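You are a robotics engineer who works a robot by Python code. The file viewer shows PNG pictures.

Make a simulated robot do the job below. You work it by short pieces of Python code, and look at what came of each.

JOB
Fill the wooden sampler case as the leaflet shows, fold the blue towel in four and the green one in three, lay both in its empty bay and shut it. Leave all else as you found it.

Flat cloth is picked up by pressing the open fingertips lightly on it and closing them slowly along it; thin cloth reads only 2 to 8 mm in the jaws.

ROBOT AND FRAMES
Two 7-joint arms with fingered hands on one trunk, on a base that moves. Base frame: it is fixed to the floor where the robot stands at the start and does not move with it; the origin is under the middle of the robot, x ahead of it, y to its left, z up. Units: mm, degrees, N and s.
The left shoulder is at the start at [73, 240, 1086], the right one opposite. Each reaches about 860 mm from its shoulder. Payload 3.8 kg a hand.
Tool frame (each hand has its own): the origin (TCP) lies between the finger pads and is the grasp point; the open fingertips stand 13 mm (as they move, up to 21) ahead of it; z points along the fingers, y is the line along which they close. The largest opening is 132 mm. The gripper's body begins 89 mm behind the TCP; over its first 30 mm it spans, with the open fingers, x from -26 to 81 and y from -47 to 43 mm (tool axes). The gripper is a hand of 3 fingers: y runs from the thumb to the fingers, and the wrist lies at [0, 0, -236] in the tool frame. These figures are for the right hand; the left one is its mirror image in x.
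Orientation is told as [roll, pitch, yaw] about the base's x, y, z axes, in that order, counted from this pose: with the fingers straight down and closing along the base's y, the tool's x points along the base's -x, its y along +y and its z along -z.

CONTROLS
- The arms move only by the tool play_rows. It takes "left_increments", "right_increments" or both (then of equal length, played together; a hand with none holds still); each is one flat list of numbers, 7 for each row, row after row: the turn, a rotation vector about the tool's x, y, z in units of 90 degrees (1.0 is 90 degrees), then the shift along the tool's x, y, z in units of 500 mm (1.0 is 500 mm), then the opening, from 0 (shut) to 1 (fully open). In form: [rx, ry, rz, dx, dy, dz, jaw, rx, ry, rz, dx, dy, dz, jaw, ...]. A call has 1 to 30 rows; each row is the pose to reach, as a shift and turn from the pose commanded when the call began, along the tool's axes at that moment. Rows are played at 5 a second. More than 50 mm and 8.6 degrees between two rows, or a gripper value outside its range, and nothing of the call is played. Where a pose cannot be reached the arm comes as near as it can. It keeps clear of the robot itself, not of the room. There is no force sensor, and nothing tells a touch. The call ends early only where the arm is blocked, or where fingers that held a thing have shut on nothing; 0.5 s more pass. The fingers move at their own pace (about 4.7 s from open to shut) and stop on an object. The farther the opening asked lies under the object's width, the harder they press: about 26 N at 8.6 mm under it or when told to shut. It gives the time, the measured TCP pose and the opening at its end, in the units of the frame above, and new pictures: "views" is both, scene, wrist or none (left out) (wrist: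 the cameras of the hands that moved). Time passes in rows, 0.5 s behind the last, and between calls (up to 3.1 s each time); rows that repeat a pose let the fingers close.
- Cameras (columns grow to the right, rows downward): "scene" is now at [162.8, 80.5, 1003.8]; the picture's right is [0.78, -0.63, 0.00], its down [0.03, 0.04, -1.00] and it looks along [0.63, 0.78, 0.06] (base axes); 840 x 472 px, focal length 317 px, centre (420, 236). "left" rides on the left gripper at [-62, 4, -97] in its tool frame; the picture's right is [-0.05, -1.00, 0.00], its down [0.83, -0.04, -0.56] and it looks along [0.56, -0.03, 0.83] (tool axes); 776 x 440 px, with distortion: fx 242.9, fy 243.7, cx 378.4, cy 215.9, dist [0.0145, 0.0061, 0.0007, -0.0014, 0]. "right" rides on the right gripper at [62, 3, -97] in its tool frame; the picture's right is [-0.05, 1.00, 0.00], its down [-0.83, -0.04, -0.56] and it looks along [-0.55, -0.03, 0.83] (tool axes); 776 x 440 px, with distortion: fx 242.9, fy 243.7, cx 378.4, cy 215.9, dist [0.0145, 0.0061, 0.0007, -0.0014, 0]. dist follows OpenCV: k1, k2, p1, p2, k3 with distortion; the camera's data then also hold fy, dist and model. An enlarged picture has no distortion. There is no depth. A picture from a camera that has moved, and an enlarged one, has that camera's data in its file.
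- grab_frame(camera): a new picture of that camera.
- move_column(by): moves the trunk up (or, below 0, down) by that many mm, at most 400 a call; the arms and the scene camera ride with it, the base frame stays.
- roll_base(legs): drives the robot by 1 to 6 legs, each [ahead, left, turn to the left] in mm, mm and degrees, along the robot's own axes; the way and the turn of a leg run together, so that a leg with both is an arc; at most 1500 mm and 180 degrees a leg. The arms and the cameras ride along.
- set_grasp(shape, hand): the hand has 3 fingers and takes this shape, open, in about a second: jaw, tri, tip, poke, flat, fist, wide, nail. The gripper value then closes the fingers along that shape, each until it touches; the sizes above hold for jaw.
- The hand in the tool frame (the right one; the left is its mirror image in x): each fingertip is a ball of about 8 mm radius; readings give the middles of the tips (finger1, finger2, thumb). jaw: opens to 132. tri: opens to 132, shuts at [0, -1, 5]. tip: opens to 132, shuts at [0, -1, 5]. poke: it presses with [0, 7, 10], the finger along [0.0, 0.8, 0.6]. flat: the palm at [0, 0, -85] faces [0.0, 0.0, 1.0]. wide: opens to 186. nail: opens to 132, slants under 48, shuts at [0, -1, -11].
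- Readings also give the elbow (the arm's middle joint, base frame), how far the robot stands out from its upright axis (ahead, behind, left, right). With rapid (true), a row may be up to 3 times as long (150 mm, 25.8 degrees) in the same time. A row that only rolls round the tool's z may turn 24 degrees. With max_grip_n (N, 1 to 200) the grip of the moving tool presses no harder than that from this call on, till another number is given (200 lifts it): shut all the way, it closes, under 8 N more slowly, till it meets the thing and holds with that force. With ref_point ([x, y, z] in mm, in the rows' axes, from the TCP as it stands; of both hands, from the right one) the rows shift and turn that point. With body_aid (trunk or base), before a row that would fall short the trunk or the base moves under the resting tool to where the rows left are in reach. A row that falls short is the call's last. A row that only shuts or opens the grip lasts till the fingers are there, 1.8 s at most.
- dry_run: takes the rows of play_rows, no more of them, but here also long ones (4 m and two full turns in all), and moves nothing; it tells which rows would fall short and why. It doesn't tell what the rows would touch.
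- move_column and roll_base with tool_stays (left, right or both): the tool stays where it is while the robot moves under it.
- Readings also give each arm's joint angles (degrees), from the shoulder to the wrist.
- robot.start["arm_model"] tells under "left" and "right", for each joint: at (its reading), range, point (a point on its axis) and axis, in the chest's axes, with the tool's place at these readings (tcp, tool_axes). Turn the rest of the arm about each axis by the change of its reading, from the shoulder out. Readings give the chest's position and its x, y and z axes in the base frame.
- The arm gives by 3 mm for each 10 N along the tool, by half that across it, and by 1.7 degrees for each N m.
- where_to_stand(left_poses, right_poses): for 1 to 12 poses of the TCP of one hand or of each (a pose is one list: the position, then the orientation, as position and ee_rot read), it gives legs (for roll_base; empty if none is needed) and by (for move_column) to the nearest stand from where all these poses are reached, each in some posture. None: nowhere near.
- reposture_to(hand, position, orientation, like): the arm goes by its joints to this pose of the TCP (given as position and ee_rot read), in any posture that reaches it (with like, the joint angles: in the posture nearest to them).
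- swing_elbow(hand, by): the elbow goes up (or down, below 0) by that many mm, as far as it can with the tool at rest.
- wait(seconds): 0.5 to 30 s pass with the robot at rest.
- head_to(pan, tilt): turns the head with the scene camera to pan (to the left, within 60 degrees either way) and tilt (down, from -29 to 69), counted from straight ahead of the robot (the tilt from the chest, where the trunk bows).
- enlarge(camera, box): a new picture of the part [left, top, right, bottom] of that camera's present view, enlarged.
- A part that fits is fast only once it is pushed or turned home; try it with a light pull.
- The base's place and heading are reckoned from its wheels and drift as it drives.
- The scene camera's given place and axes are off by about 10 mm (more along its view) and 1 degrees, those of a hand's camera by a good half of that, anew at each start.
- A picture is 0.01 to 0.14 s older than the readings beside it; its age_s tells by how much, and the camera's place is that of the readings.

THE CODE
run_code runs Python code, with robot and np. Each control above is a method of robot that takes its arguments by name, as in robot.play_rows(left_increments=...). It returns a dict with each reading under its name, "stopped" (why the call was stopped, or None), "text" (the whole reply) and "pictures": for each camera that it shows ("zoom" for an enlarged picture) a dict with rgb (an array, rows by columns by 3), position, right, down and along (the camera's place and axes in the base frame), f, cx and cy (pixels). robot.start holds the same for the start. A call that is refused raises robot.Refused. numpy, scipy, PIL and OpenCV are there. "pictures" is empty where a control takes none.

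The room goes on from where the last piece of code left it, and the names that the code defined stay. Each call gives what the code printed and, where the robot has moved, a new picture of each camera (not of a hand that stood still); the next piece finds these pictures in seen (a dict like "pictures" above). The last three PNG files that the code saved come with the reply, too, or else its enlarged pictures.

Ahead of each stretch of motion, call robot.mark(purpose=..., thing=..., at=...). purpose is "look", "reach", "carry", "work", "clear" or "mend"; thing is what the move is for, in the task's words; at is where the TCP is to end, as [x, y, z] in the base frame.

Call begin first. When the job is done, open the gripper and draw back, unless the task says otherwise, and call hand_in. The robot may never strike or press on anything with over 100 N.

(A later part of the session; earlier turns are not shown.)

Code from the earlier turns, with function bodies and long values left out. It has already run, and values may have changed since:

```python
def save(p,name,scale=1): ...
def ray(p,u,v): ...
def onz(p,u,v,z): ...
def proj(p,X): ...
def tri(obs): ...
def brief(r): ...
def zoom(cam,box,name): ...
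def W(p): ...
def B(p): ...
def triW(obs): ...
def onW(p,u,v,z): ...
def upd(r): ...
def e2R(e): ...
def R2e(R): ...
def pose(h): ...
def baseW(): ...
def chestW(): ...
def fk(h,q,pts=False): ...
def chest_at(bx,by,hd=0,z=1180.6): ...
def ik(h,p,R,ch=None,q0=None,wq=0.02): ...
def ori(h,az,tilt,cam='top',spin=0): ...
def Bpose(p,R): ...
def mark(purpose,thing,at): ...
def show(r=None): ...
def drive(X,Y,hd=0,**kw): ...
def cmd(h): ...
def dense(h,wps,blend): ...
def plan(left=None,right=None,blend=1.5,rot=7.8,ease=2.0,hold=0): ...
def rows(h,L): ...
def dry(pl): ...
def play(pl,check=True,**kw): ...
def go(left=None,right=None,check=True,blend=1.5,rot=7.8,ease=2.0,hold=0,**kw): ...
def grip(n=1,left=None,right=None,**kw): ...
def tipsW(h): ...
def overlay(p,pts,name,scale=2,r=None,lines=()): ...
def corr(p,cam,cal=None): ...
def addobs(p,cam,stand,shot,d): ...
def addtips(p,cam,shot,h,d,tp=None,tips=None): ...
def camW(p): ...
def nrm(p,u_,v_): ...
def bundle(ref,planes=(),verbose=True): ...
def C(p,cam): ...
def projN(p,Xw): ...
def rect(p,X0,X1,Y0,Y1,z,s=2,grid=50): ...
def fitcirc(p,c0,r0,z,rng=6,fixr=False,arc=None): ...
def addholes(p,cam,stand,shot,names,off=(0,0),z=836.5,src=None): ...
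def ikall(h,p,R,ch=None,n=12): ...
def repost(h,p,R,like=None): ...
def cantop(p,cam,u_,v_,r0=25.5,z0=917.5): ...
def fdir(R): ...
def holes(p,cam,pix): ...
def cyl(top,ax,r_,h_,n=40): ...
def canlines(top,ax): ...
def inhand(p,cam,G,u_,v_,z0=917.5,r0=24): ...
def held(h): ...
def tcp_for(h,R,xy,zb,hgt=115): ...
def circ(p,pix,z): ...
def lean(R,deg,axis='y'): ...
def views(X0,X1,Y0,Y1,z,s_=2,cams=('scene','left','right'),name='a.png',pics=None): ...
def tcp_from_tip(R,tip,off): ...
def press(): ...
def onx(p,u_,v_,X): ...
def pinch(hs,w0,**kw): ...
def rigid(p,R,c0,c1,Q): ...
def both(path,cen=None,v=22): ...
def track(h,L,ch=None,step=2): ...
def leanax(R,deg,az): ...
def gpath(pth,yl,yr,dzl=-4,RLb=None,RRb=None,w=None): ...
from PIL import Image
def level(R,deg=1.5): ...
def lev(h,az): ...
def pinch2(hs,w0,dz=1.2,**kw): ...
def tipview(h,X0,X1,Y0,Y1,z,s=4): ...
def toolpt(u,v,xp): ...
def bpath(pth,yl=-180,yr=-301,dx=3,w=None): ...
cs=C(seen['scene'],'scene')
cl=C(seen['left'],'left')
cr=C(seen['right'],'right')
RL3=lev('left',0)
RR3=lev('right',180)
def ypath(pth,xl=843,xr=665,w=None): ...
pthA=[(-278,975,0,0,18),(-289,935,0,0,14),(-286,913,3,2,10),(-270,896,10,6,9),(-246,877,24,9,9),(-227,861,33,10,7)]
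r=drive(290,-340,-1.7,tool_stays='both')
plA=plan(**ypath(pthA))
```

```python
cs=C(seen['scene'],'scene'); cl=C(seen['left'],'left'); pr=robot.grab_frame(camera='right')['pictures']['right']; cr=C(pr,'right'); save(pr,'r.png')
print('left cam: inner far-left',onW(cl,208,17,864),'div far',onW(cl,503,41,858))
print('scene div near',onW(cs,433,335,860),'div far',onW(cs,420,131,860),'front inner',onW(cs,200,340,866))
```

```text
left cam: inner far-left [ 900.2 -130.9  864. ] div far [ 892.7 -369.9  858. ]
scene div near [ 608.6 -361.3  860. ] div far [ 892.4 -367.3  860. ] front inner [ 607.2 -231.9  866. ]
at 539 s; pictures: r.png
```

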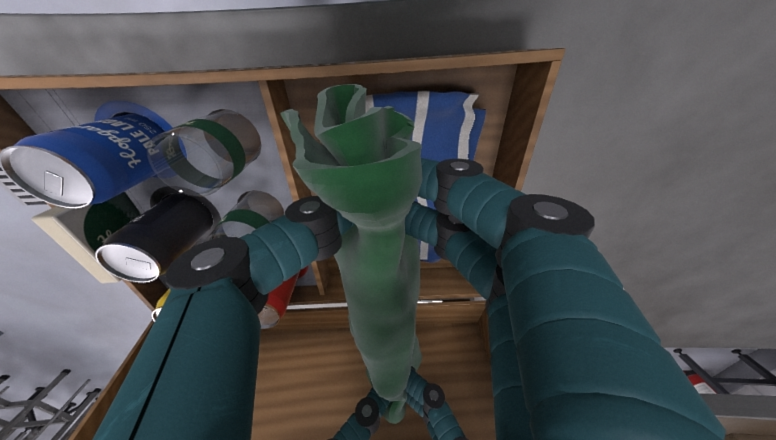

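```python
pthA=[(-280,975,0,0,18),(-291,935,0,0,14),(-289,913,3,2,10),(-273,896,10,5,9),(-249,877,24,8,9),(-232,865,33,8,7)]
mark('carry','green towel',[664,-232,865])
upd(robot.head_to(pan=18,tilt=42))
r=go(**ypath(pthA,842,664)); print(press())
z=zoom('scene',[220,150,620,375],'z1.png')
```

```text
20 rows: every row is in reach
left [ 841.4 -224.4  859.2] z [-0.0, 0.56, -0.83] y [0.0, 0.83, 0.56] w 12.5 q [97, 16, -104, 50, -92, 93, -35] elb [ 648.3 -160.3 1168.9]
right [ 666.3 -232.5  865.8] z [0.01, 0.56, -0.83] y [0.0, 0.83, 0.56] w 16.8 q [77, 31, -77, 103, 75, -50, -5] elb [ 615.4 -657.9 1097.8]
base [ 294.1 -348.    -1.7] chest [ 279.4 -344.8 1180.2] t 544.8
{'left': [-0.6, -0.4, -0.8], 'right': [2.3, -0.5, 0.8]}
at 545 s; pictures: scene, right, left, z1.png
```

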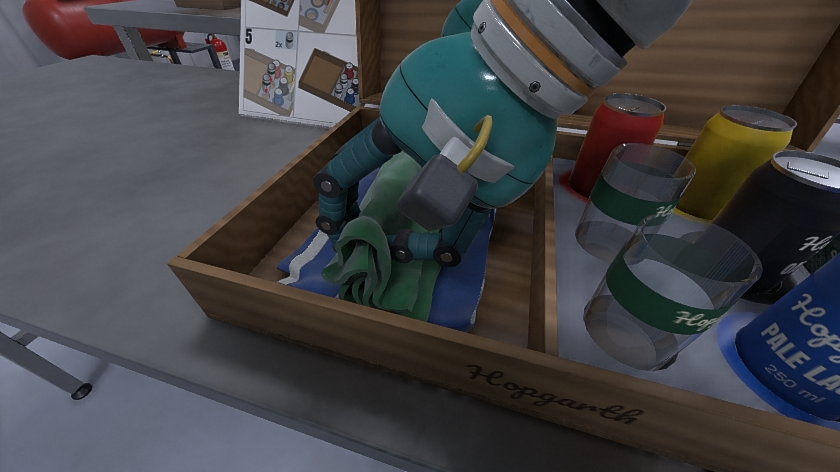

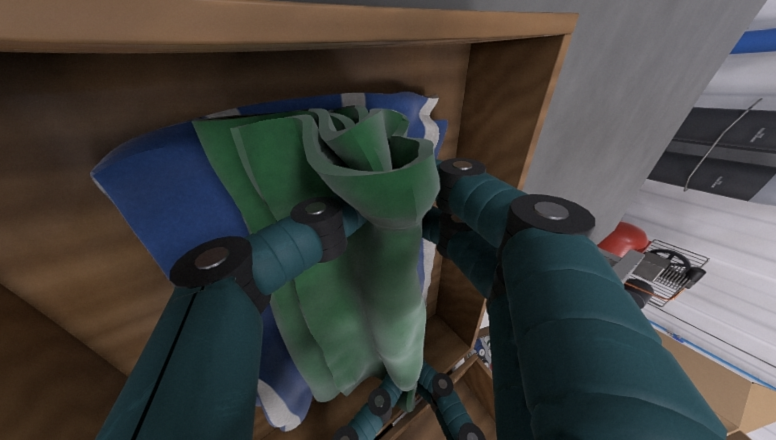

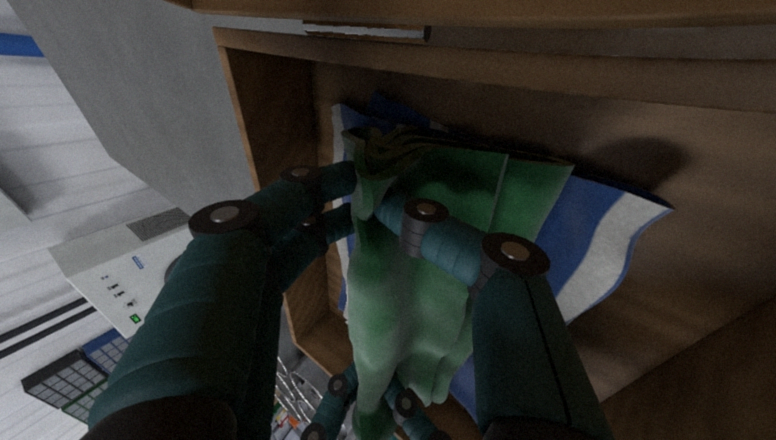

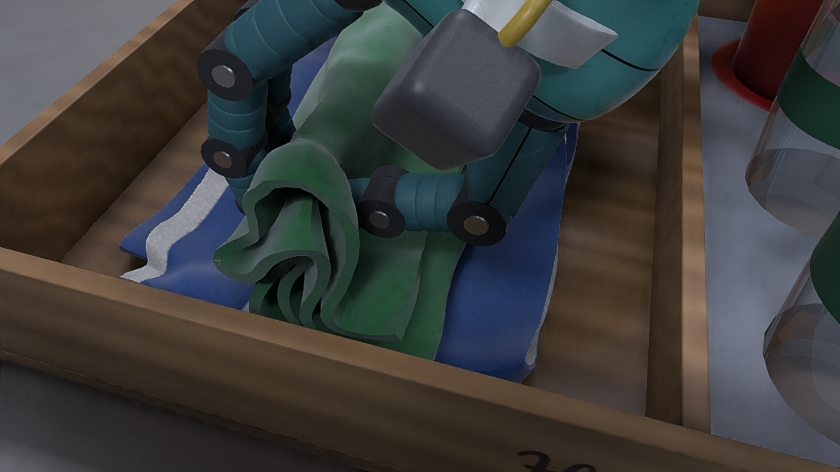

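```python
z=zoom('scene',[305,225,455,325],'z1.png'); z2=zoom('right',[260,70,470,200],'z2.png'); z3=zoom('left',[310,90,470,200],'z3.png')
```

```text
at 545 s; pictures: z1.png, z2.png, z3.png
```

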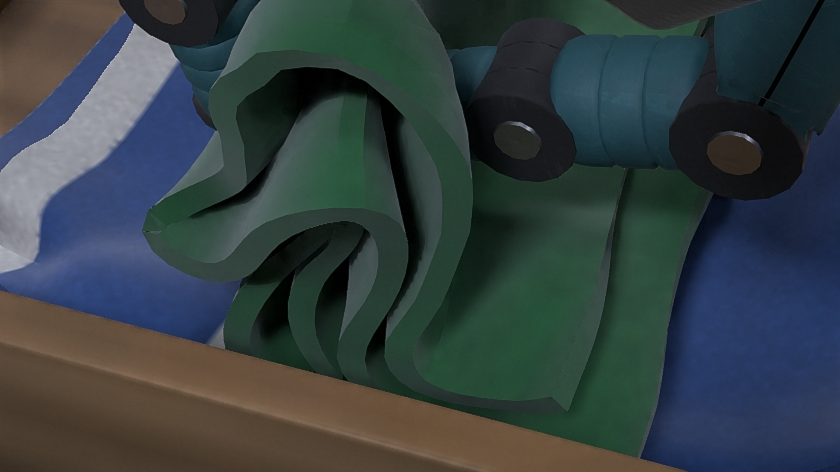

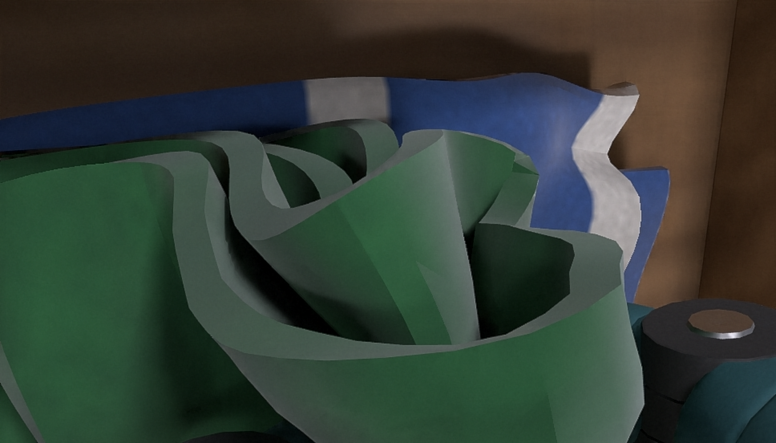

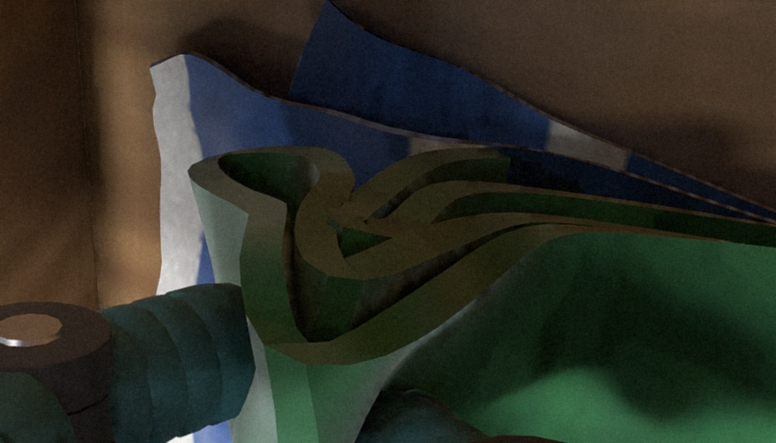

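```python
pthB=[(-228,884,38,8,8),(-212,899,44,8,8)]
mark('carry','green towel',[664,-212,899])
r=go(**ypath(pthB,842,664)); print(press())
z=zoom('scene',[250,170,460,310],'z1.png'); z2=zoom('right',[260,70,470,200],'z2.png'); z3=zoom('left',[310,90,470,200],'z3.png')
```

```text
8 rows: every row is in reach
left [ 841.4 -204.1  892.9] z [-0.0, 0.71, -0.7] y [-0.0, 0.7, 0.71] w 12.5 q [99, 14, -108, 48, -93, 101, -36] elb [ 644.7 -179.1 1176. ]
right [ 666.4 -213.   898.7] z [0.01, 0.71, -0.7] y [0.0, 0.7, 0.71] w 15.8 q [74, 33, -73, 105, 75, -43, -7] elb [ 607.  -673.3 1084.1]
base [ 294.1 -348.    -1.7] chest [ 279.4 -344.7 1180.1] t 546.9
{'left': [-0.6, -0.1, -1.1], 'right': [2.4, -1.0, -0.3]}
at 547 s; pictures: scene, right, left, z1.png, z2.png, z3.png
```

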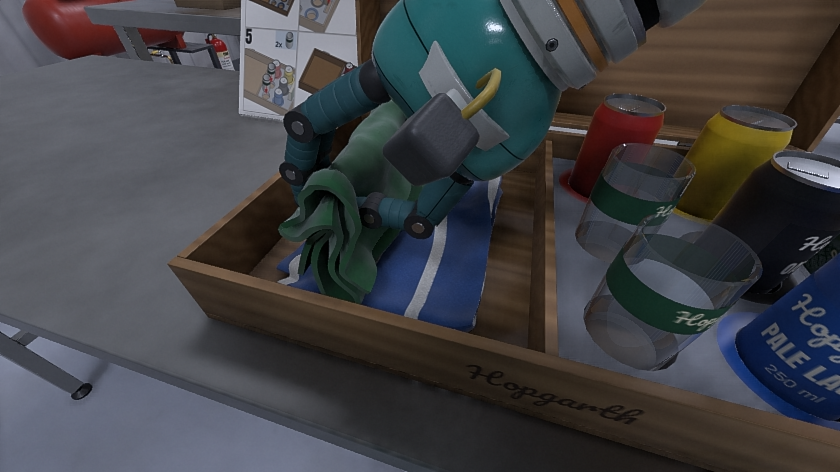

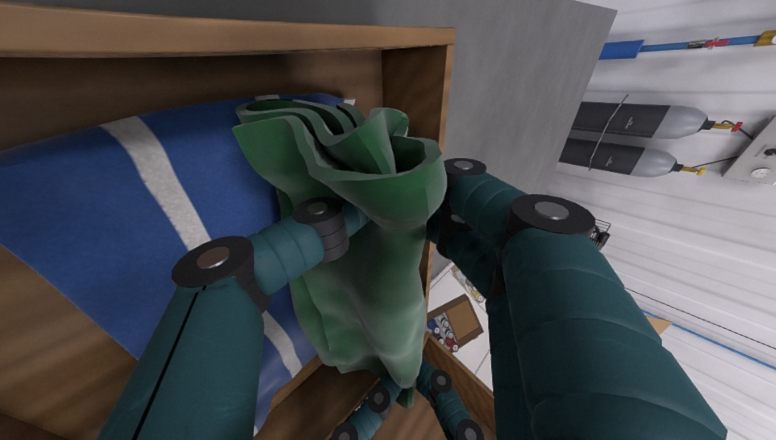

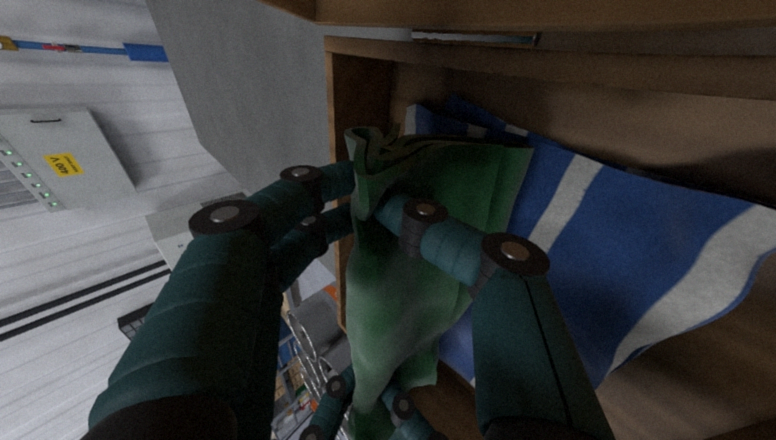

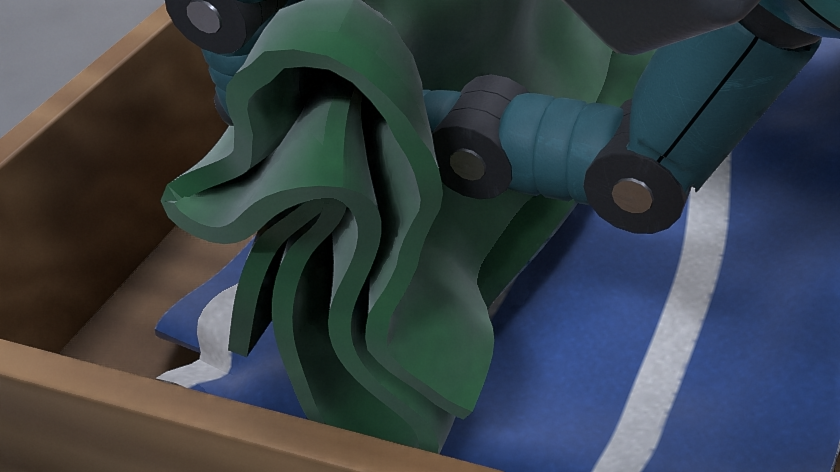

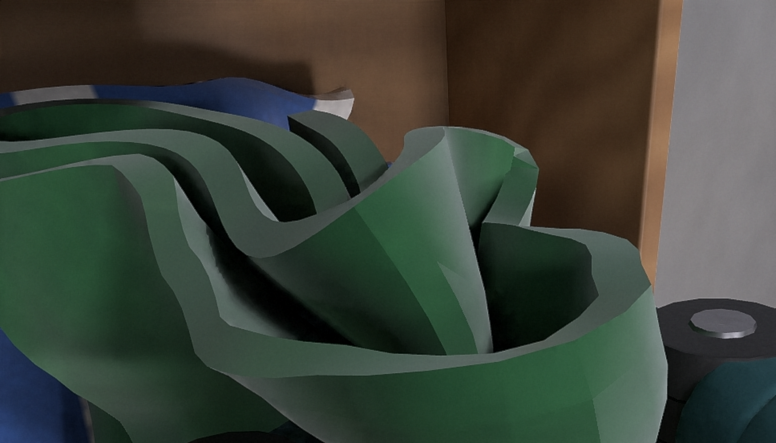

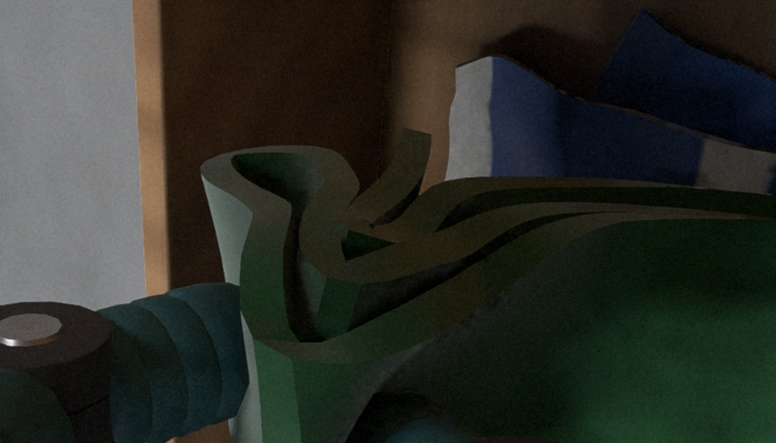

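```python
cs=C(seen['scene'],'scene'); cl=C(seen['left'],'left'); cr=C(seen['right'],'right')
print('flap tip',triW([(cs,310,258.5),(cr,339.8,101.9)]))
print('TM fold',triW([(cs,292,221),(cr,402,113)]))
print('T end',triW([(cs,367,274),(cr,233,128)]))
print('blue near-left corner',triW([(cs,289.5,264.5),(cr,355,95)]))
print('left flap tip',[np.round(onx(cl,396,117,X),0) for X in (860,868,875)],'left TM',[np.round(onx(cl,352,124,X),0) for X in (868,)],'left fold',[np.round(onx(cl,532,149,X),0) for X in (868,)])
print(pose('left')[0],pose('right')[0])
```

```text
flap tip (array([ 630.5, -203.3,  869.2]), [0.3, 0.3])
TM fold (array([ 633.4, -195.8,  898.7]), [0.1, 0.1])
T end (array([ 631.3, -246.5,  865.8]), [2.2, 2.2])
blue near-left corner (array([ 631.7, -182.9,  855.9]), [0.5, 0.5])
left flap tip [array([ 860., -141.,  808.]), array([ 868., -167.,  837.]), array([ 875., -189.,  863.])] left TM [array([ 868., -165.,  873.])] left fold [array([ 868., -248.,  832.])]
[ 841.4 -204.1  892.9] [ 666.4 -213.   898.7]
at 547 s; pictures: none, as the robot has not moved
```

```python
pthC=[(-203,885,44,8,7),(-203,869,42,8,5)]
r=go(**ypath(pthC,842,664)); print(press())
z=zoom('scene',[250,195,460,335],'z1.png'); z2=zoom('right',[260,70,470,200],'z2.png'); z3=zoom('left',[310,90,470,200],'z3.png')
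```

```text
8 rows: every row is in reach
left [ 841.  -195.9  862.7] z [-0.0, 0.69, -0.72] y [0.0, 0.72, 0.69] w 12.5 q [96, 14, -108, 48, -94, 98, -36] elb [ 645.6 -170.8 1159.7]
right [ 665.7 -203.8  868.9] z [0.01, 0.69, -0.72] y [0.0, 0.72, 0.69] w 15.8 q [73, 30, -76, 101, 74, -42, -8] elb [ 607.3 -658.  1074.2]
base [ 294.1 -348.    -1.7] chest [ 279.4 -344.7 1180.1] t 549.2
{'left': [-1.0, -0.9, -1.3], 'right': [1.7, -0.8, -0.1]}
at 549 s; pictures: scene, right, left, z1.png, z2.png, z3.png
```

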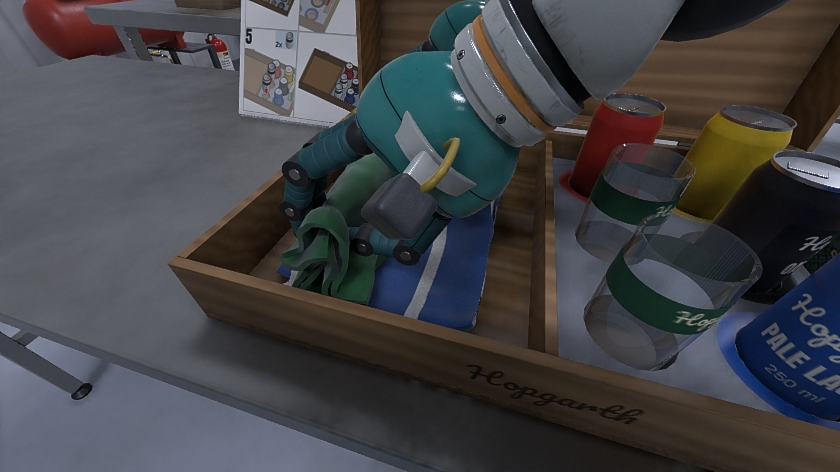

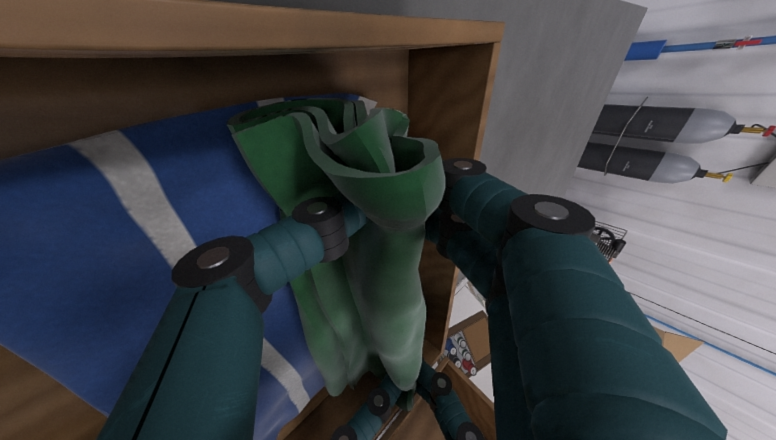

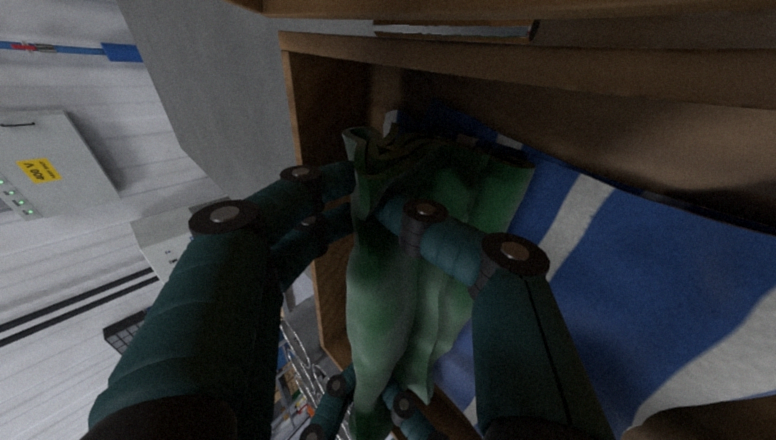

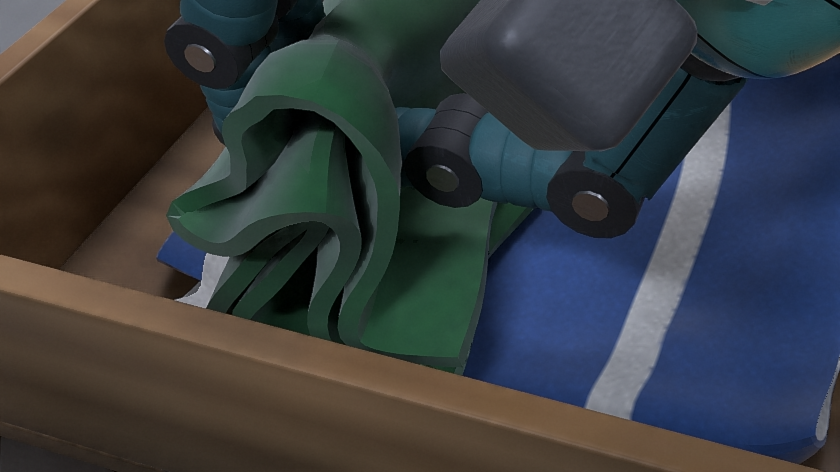

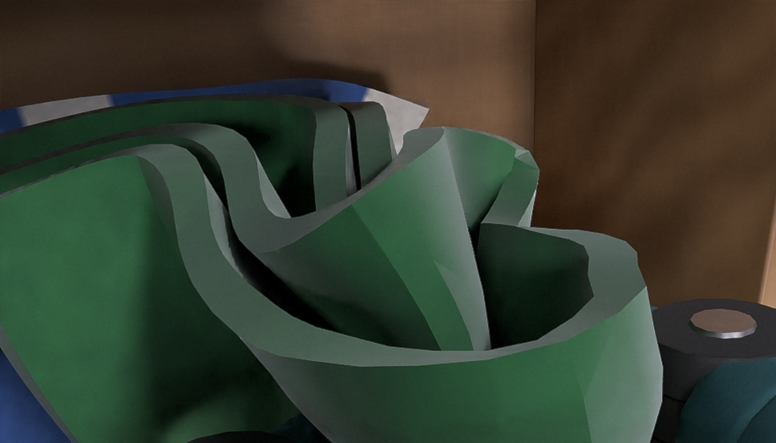

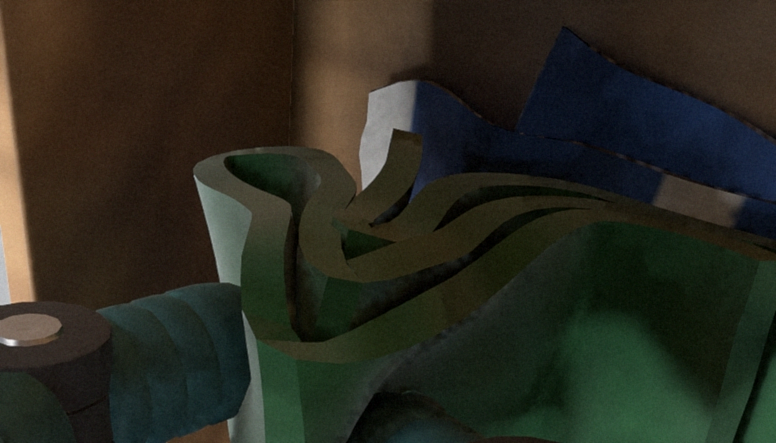

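```python
pthD=[(-212,900,34,8,12),(-245,935,12,5,14),(-298,940,0,3,14),(-306,918,0,3,9),(-292,898,14,5,9),(-262,888,32,8,9),(-250,884,39,8,7),(-250,868,39,8,5)]
mark('mend','green towel',[664,-250,868])
r=go(**ypath(pthD,842,664),blend=1.0); print(press())
z=zoom('scene',[290,200,500,340],'z1.png'); z2=zoom('right',[200,60,470,212],'z2.png'); z3=zoom('left',[310,80,590,238],'z3.png')
```

```text
27 rows: every row is in reach
left [ 841.4 -242.2  862.1] z [-0.0, 0.65, -0.76] y [0.0, 0.76, 0.65] w 10.9 q [96, 7, -106, 38, -92, 98, -38] elb [ 634.7 -208.4 1149.9]
right [ 665.9 -250.6  867.8] z [0.01, 0.64, -0.76] y [0.01, 0.76, 0.64] w 13.9 q [73, 36, -76, 106, 76, -44, -9] elb [ 601.4 -692.6 1088. ]
base [ 294.1 -348.    -1.7] chest [ 279.5 -344.6 1180. ] t 555.1
{'left': [-0.6, -0.2, -0.9], 'right': [1.9, -0.6, -0.2]}
at 555 s; pictures: scene, right, left, z1.png, z2.png, z3.png
```

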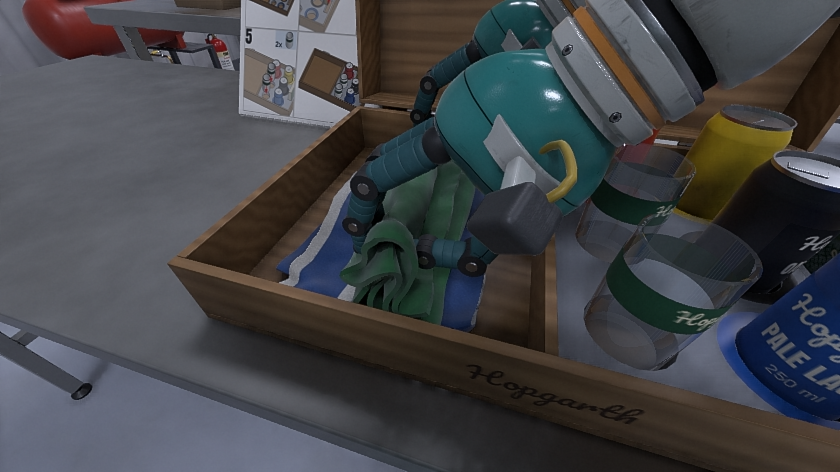

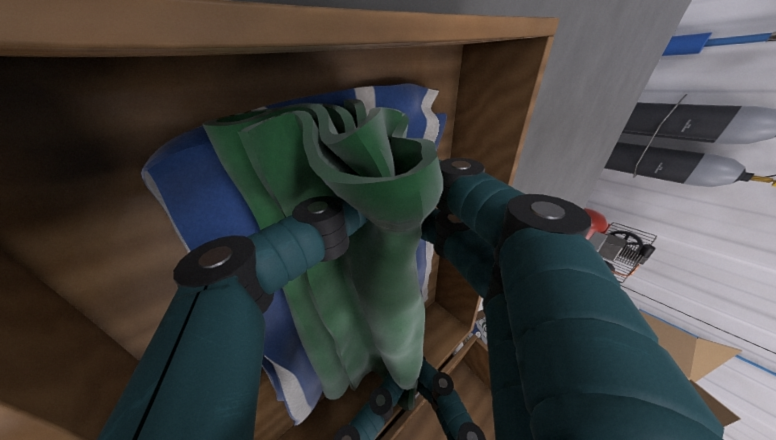

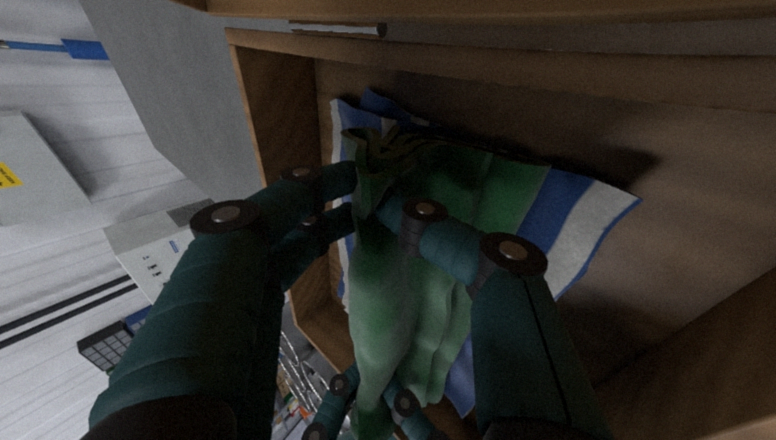

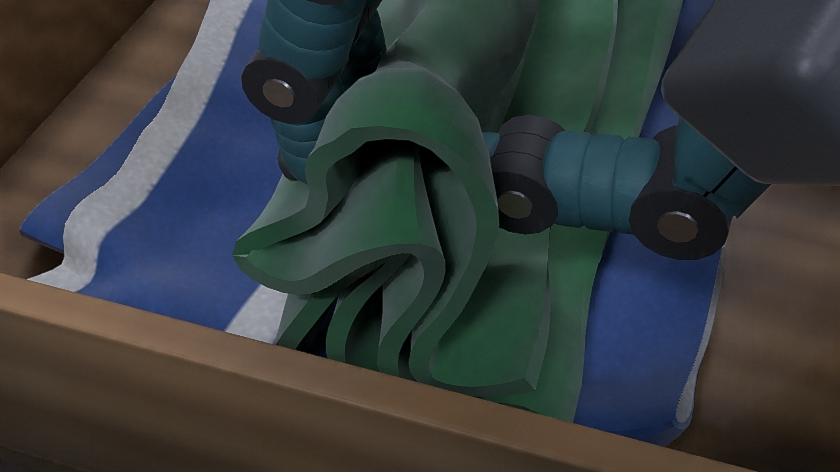

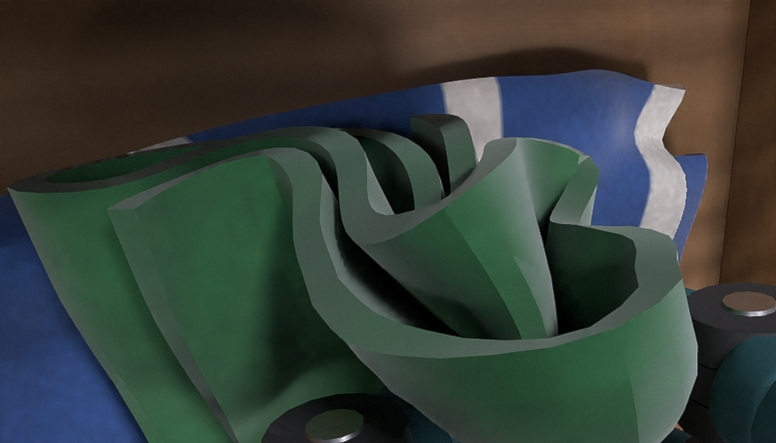

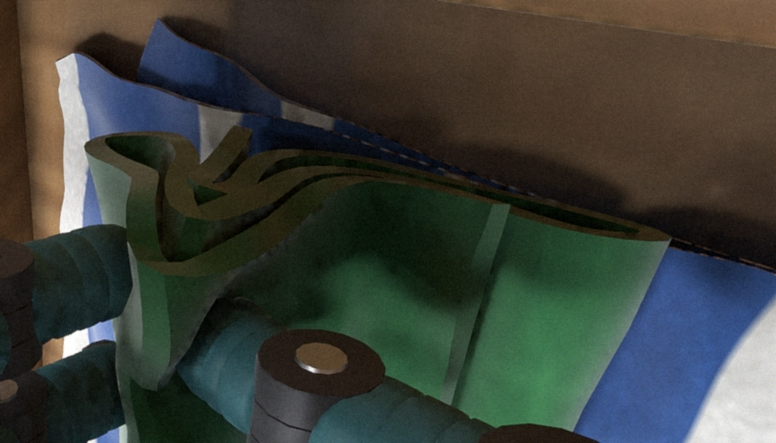

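```python
pthE=[(-254,861,34,6,4),(-266,852,22,4,4)]
mark('carry','green towel',[664,-266,852])
r=go(**ypath(pthE,842,664),blend=1.0); print(press())
z=zoom('scene',[290,200,500,340],'z1.png'); z2=zoom('right',[200,60,470,212],'z2.png'); z3=zoom('left',[310,80,590,238],'z3.png')
```

```text
9 rows: every row is in reach
left [ 841.4 -262.1  846.1] z [-0.0, 0.4, -0.92] y [0.0, 0.92, 0.4] w 10.2 q [96, 18, -99, 52, -89, 87, -34] elb [ 648.6 -153.3 1168. ]
right [ 665.9 -265.9  853.7] z [0.01, 0.4, -0.91] y [0.01, 0.91, 0.4] w 13.2 q [81, 31, -80, 103, 76, -58, -2] elb [ 622.  -653.2 1117.2]
base [ 294.1 -348.    -1.7] chest [ 279.3 -344.6 1180.1] t 557.2
{'left': [-0.6, -0.1, -0.9], 'right': [1.9, 0.1, 1.7]}
at 557 s; pictures: scene, right, left, z1.png, z2.png, z3.png
```

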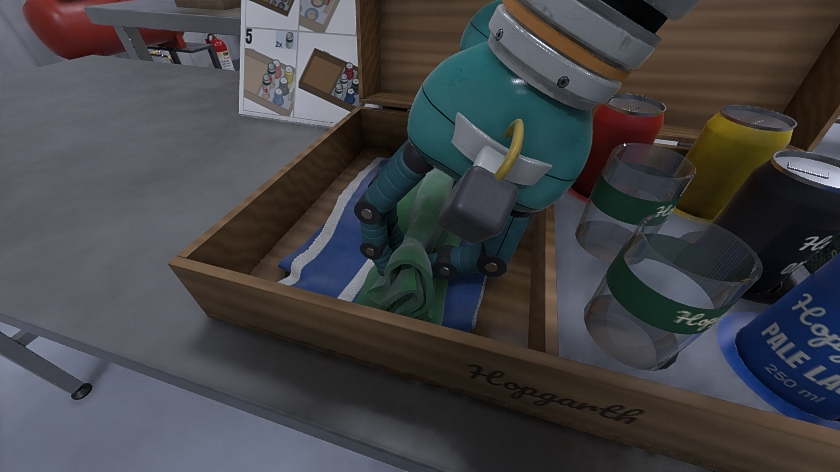

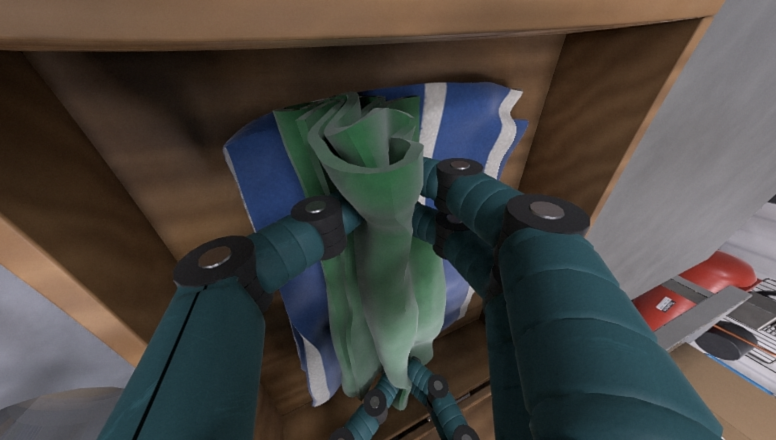

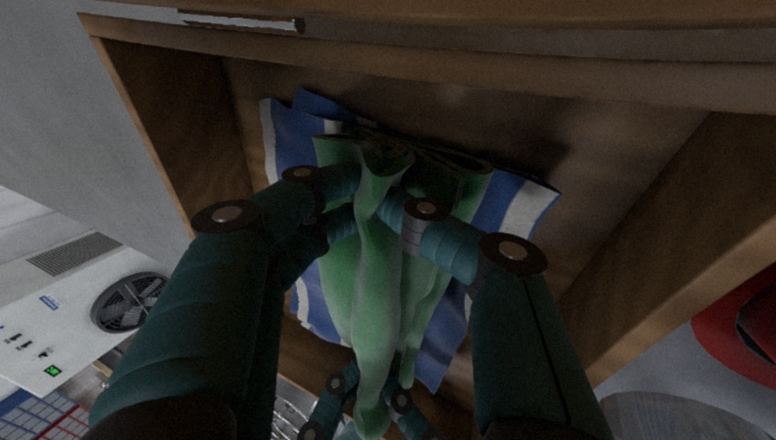

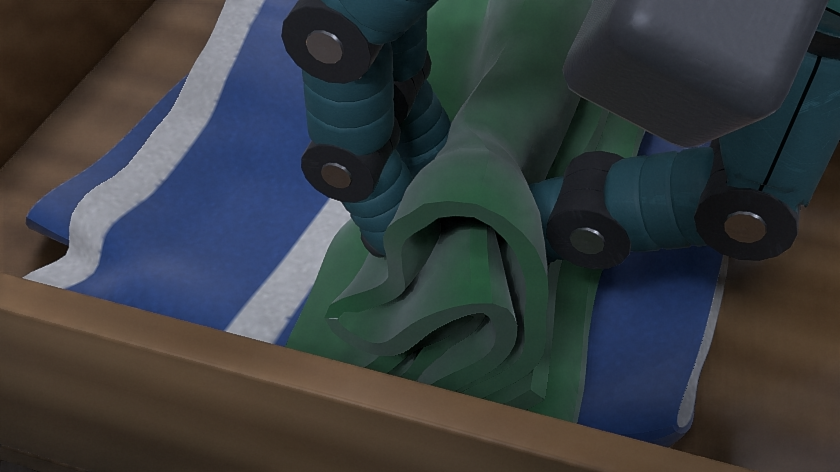

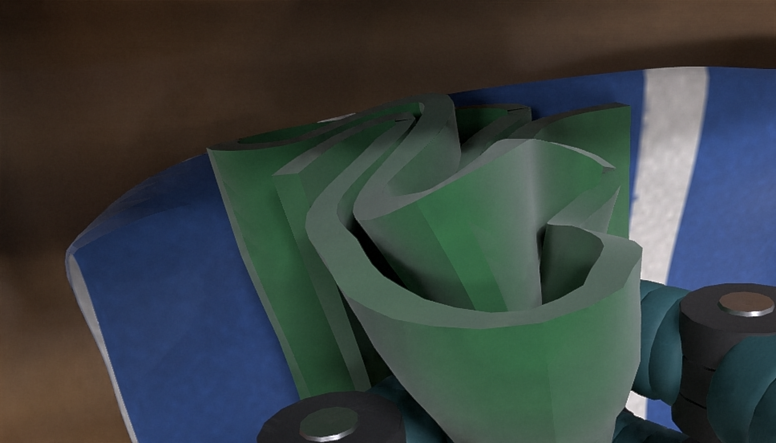

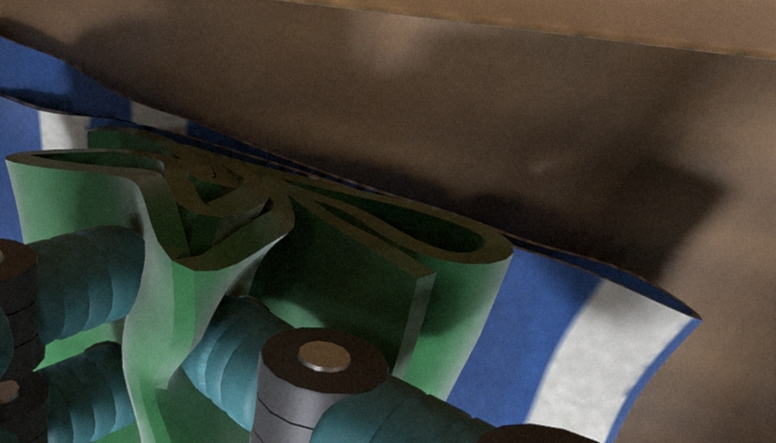

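```python
mark('work','green towel',[664,-272,853])
def yrow(Y,z,t,dy,w,xl=842,xr=664,dzl=-5):
    return (np.array([xl,Y+dy,z+dzl],float),lean(RL3,t,'x'),w/132),(np.array([xr,Y,z],float),lean(RR3,t,'x'),w/132)
def yplay(rowsY,**kw):
    rr=[yrow(*q,**kw) for q in rowsY]; r=play({'left':[a for a,b in rr],'right':[b for a,b in rr]},False); show(r); print(press()); return r
yplay([(-264,853,19,4,14),(-262,854,15,4,20),(-263,855,11,4,26),(-265,855,7,4,32),(-268,855,3,4,38),(-270,855,0,4,42),(-270,855,0,4,42)])
print(tipsW('left'),tipsW('right'))
z=zoom('scene',[300,200,510,340],'z1.png'); z2=zoom('right',[200,60,520,240],'z2.png'); z3=zoom('left',[270,80,550,238],'z3.png')
```

```text
left [ 842.9 -265.8  850. ] z [0.0, 0.02, -1.0] y [-0.0, 1.0, 0.02] w 41.2 q [92, 34, -92, 67, -84, 72, -37] elb [ 649.6  -63.  1179. ]
right [ 664.3 -270.1  855.5] z [0.0, 0.03, -1.0] y [0.0, 1.0, 0.03] w 42.2 q [91, 19, -84, 92, 83, -77, 0] elb [ 635.6 -569.2 1152.9]
base [ 294.1 -348.    -1.7] chest [ 279.  -344.8 1180.3] t 559.0
{'left': [0.9, 0.2, 0.0], 'right': [0.3, -0.1, 0.5]}
[array([ 855.1, -237.2,  845.7]), array([ 831.1, -236.7,  846.1]), array([ 843.2, -295.3,  844.9])] [array([ 652.4, -240.6,  850.4]), array([ 676.1, -240. ,  852.2]), array([ 664.2, -299.5,  850.6])]
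at 559 s; pictures: scene, right, left, z1.png, z2.png, z3.png
```

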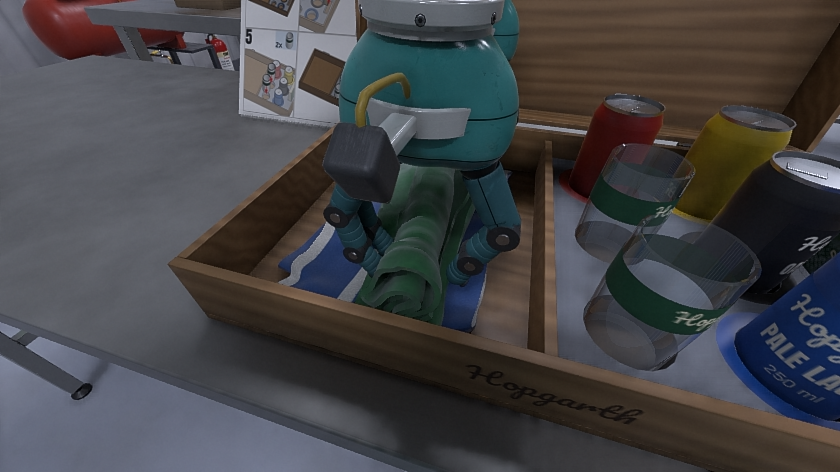

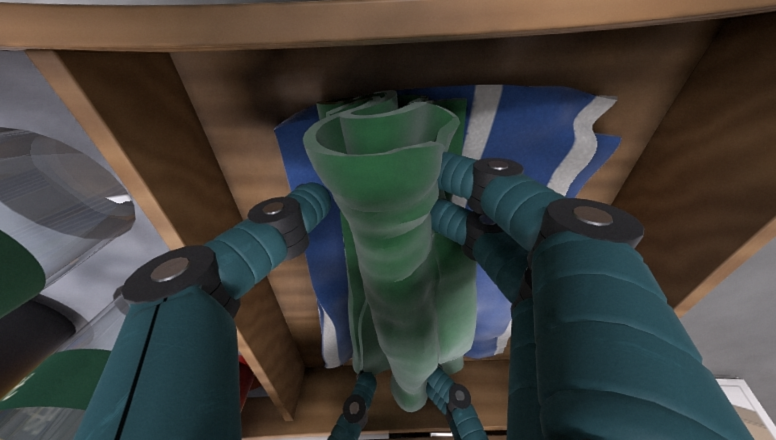

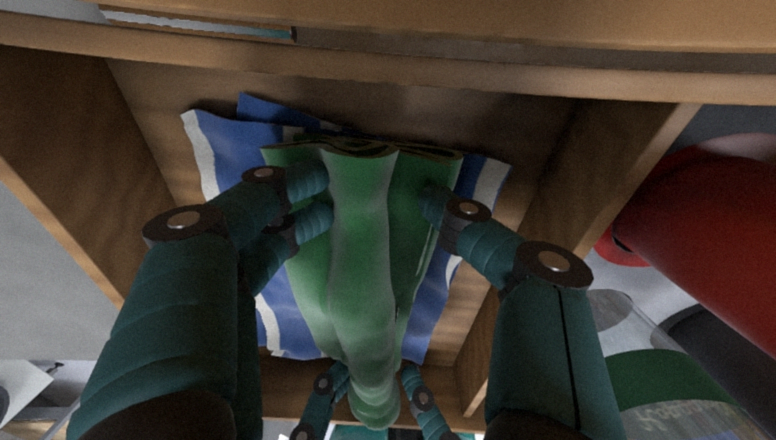

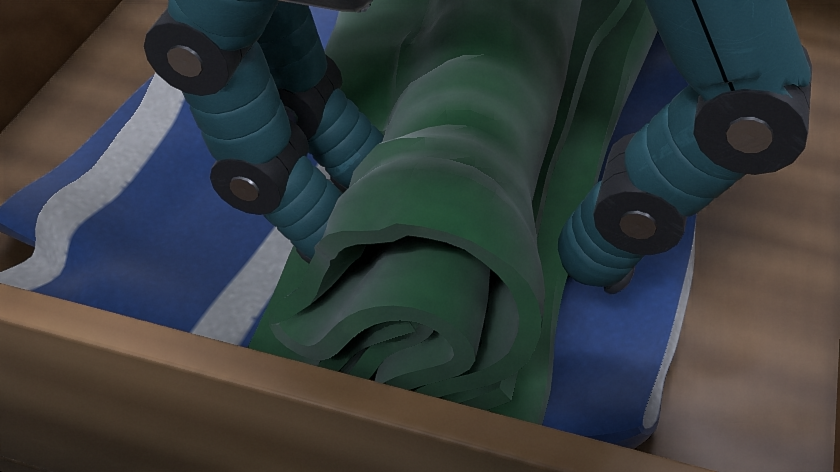

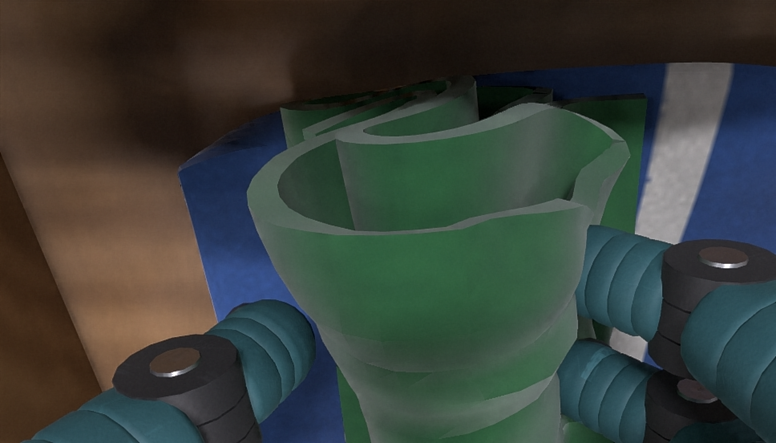

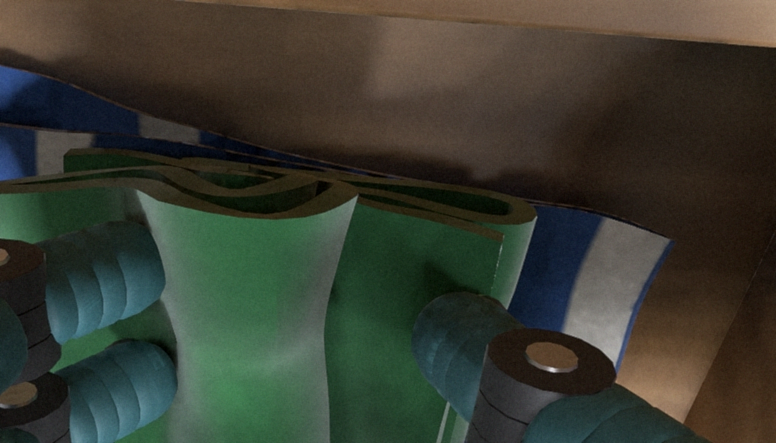

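```python
a=tipview('left',610,900,-350,-130,830,3); b=tipview('right',610,900,-350,-130,836,3)
Image.fromarray(np.hstack([a,b])).save('r2.png')
```

```text
at 559 s; pictures: r2.png
```

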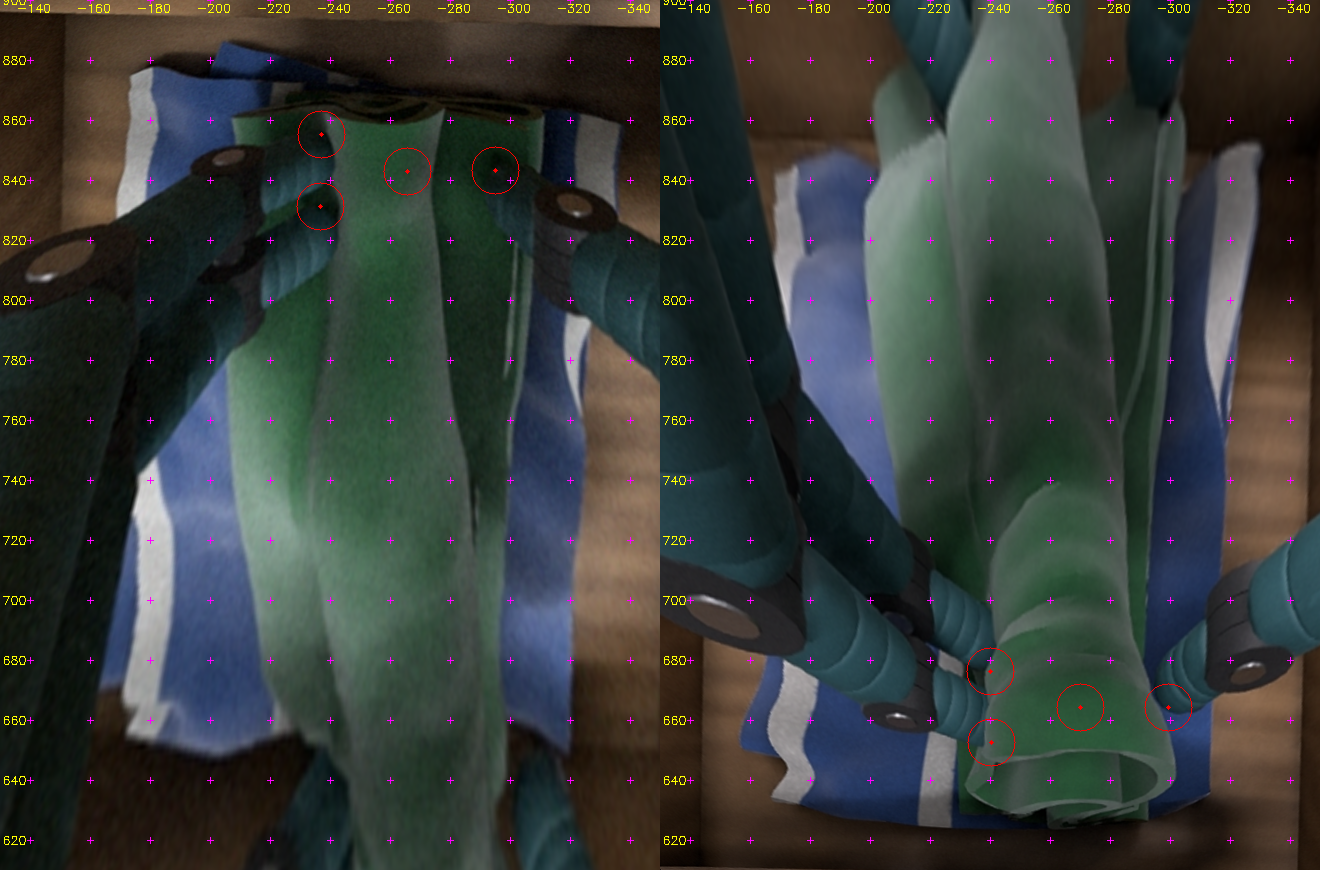

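```python
r=go(left=[([839,-263,842],RL3,46,5),([839,-263,834],RL3,46,4)],right=[([668,-272,846],lean(RR3,7,'x'),48,5),([668,-272,836],lean(RR3,7,'x'),48,4)],hold=1)
print(press()); print(tipsW('left'),tipsW('right'))
z=zoom('scene',[300,200,510,340],'z1.png'); z2=zoom('right',[200,60,520,240],'z2.png'); z3=zoom('left',[230,80,550,260],'z3.png')
```

```text
8 rows: every row is in reach
left [ 839.2 -262.8  834.9] z [0.0, 0.03, -1.0] y [-0.0, 1.0, 0.03] w 44.9 q [91, 33, -92, 68, -85, 71, -36] elb [ 648.7  -61.7 1171. ]
right [ 667.4 -271.1  837.9] z [0.01, 0.15, -0.99] y [-0.0, 0.99, 0.15] w 48.8 q [88, 22, -85, 95, 80, -69, -1] elb [ 632.9 -597.3 1138.1]
base [ 294.1 -348.    -1.7] chest [ 278.5 -344.7 1180.4] t 560.8
{'left': [0.2, 0.2, 0.9], 'right': [-0.6, 0.9, 1.9]}
[array([ 851.4, -232.1,  831.3]), array([ 826.8, -231.2,  830.6]), array([ 839.8, -294.3,  830. ])] [array([ 655.6, -237.6,  838.4]), array([ 679.5, -238.1,  838.4]), array([ 666.7, -303.2,  828.7])]
at 561 s; pictures: scene, right, left, z1.png, z2.png, z3.png
```

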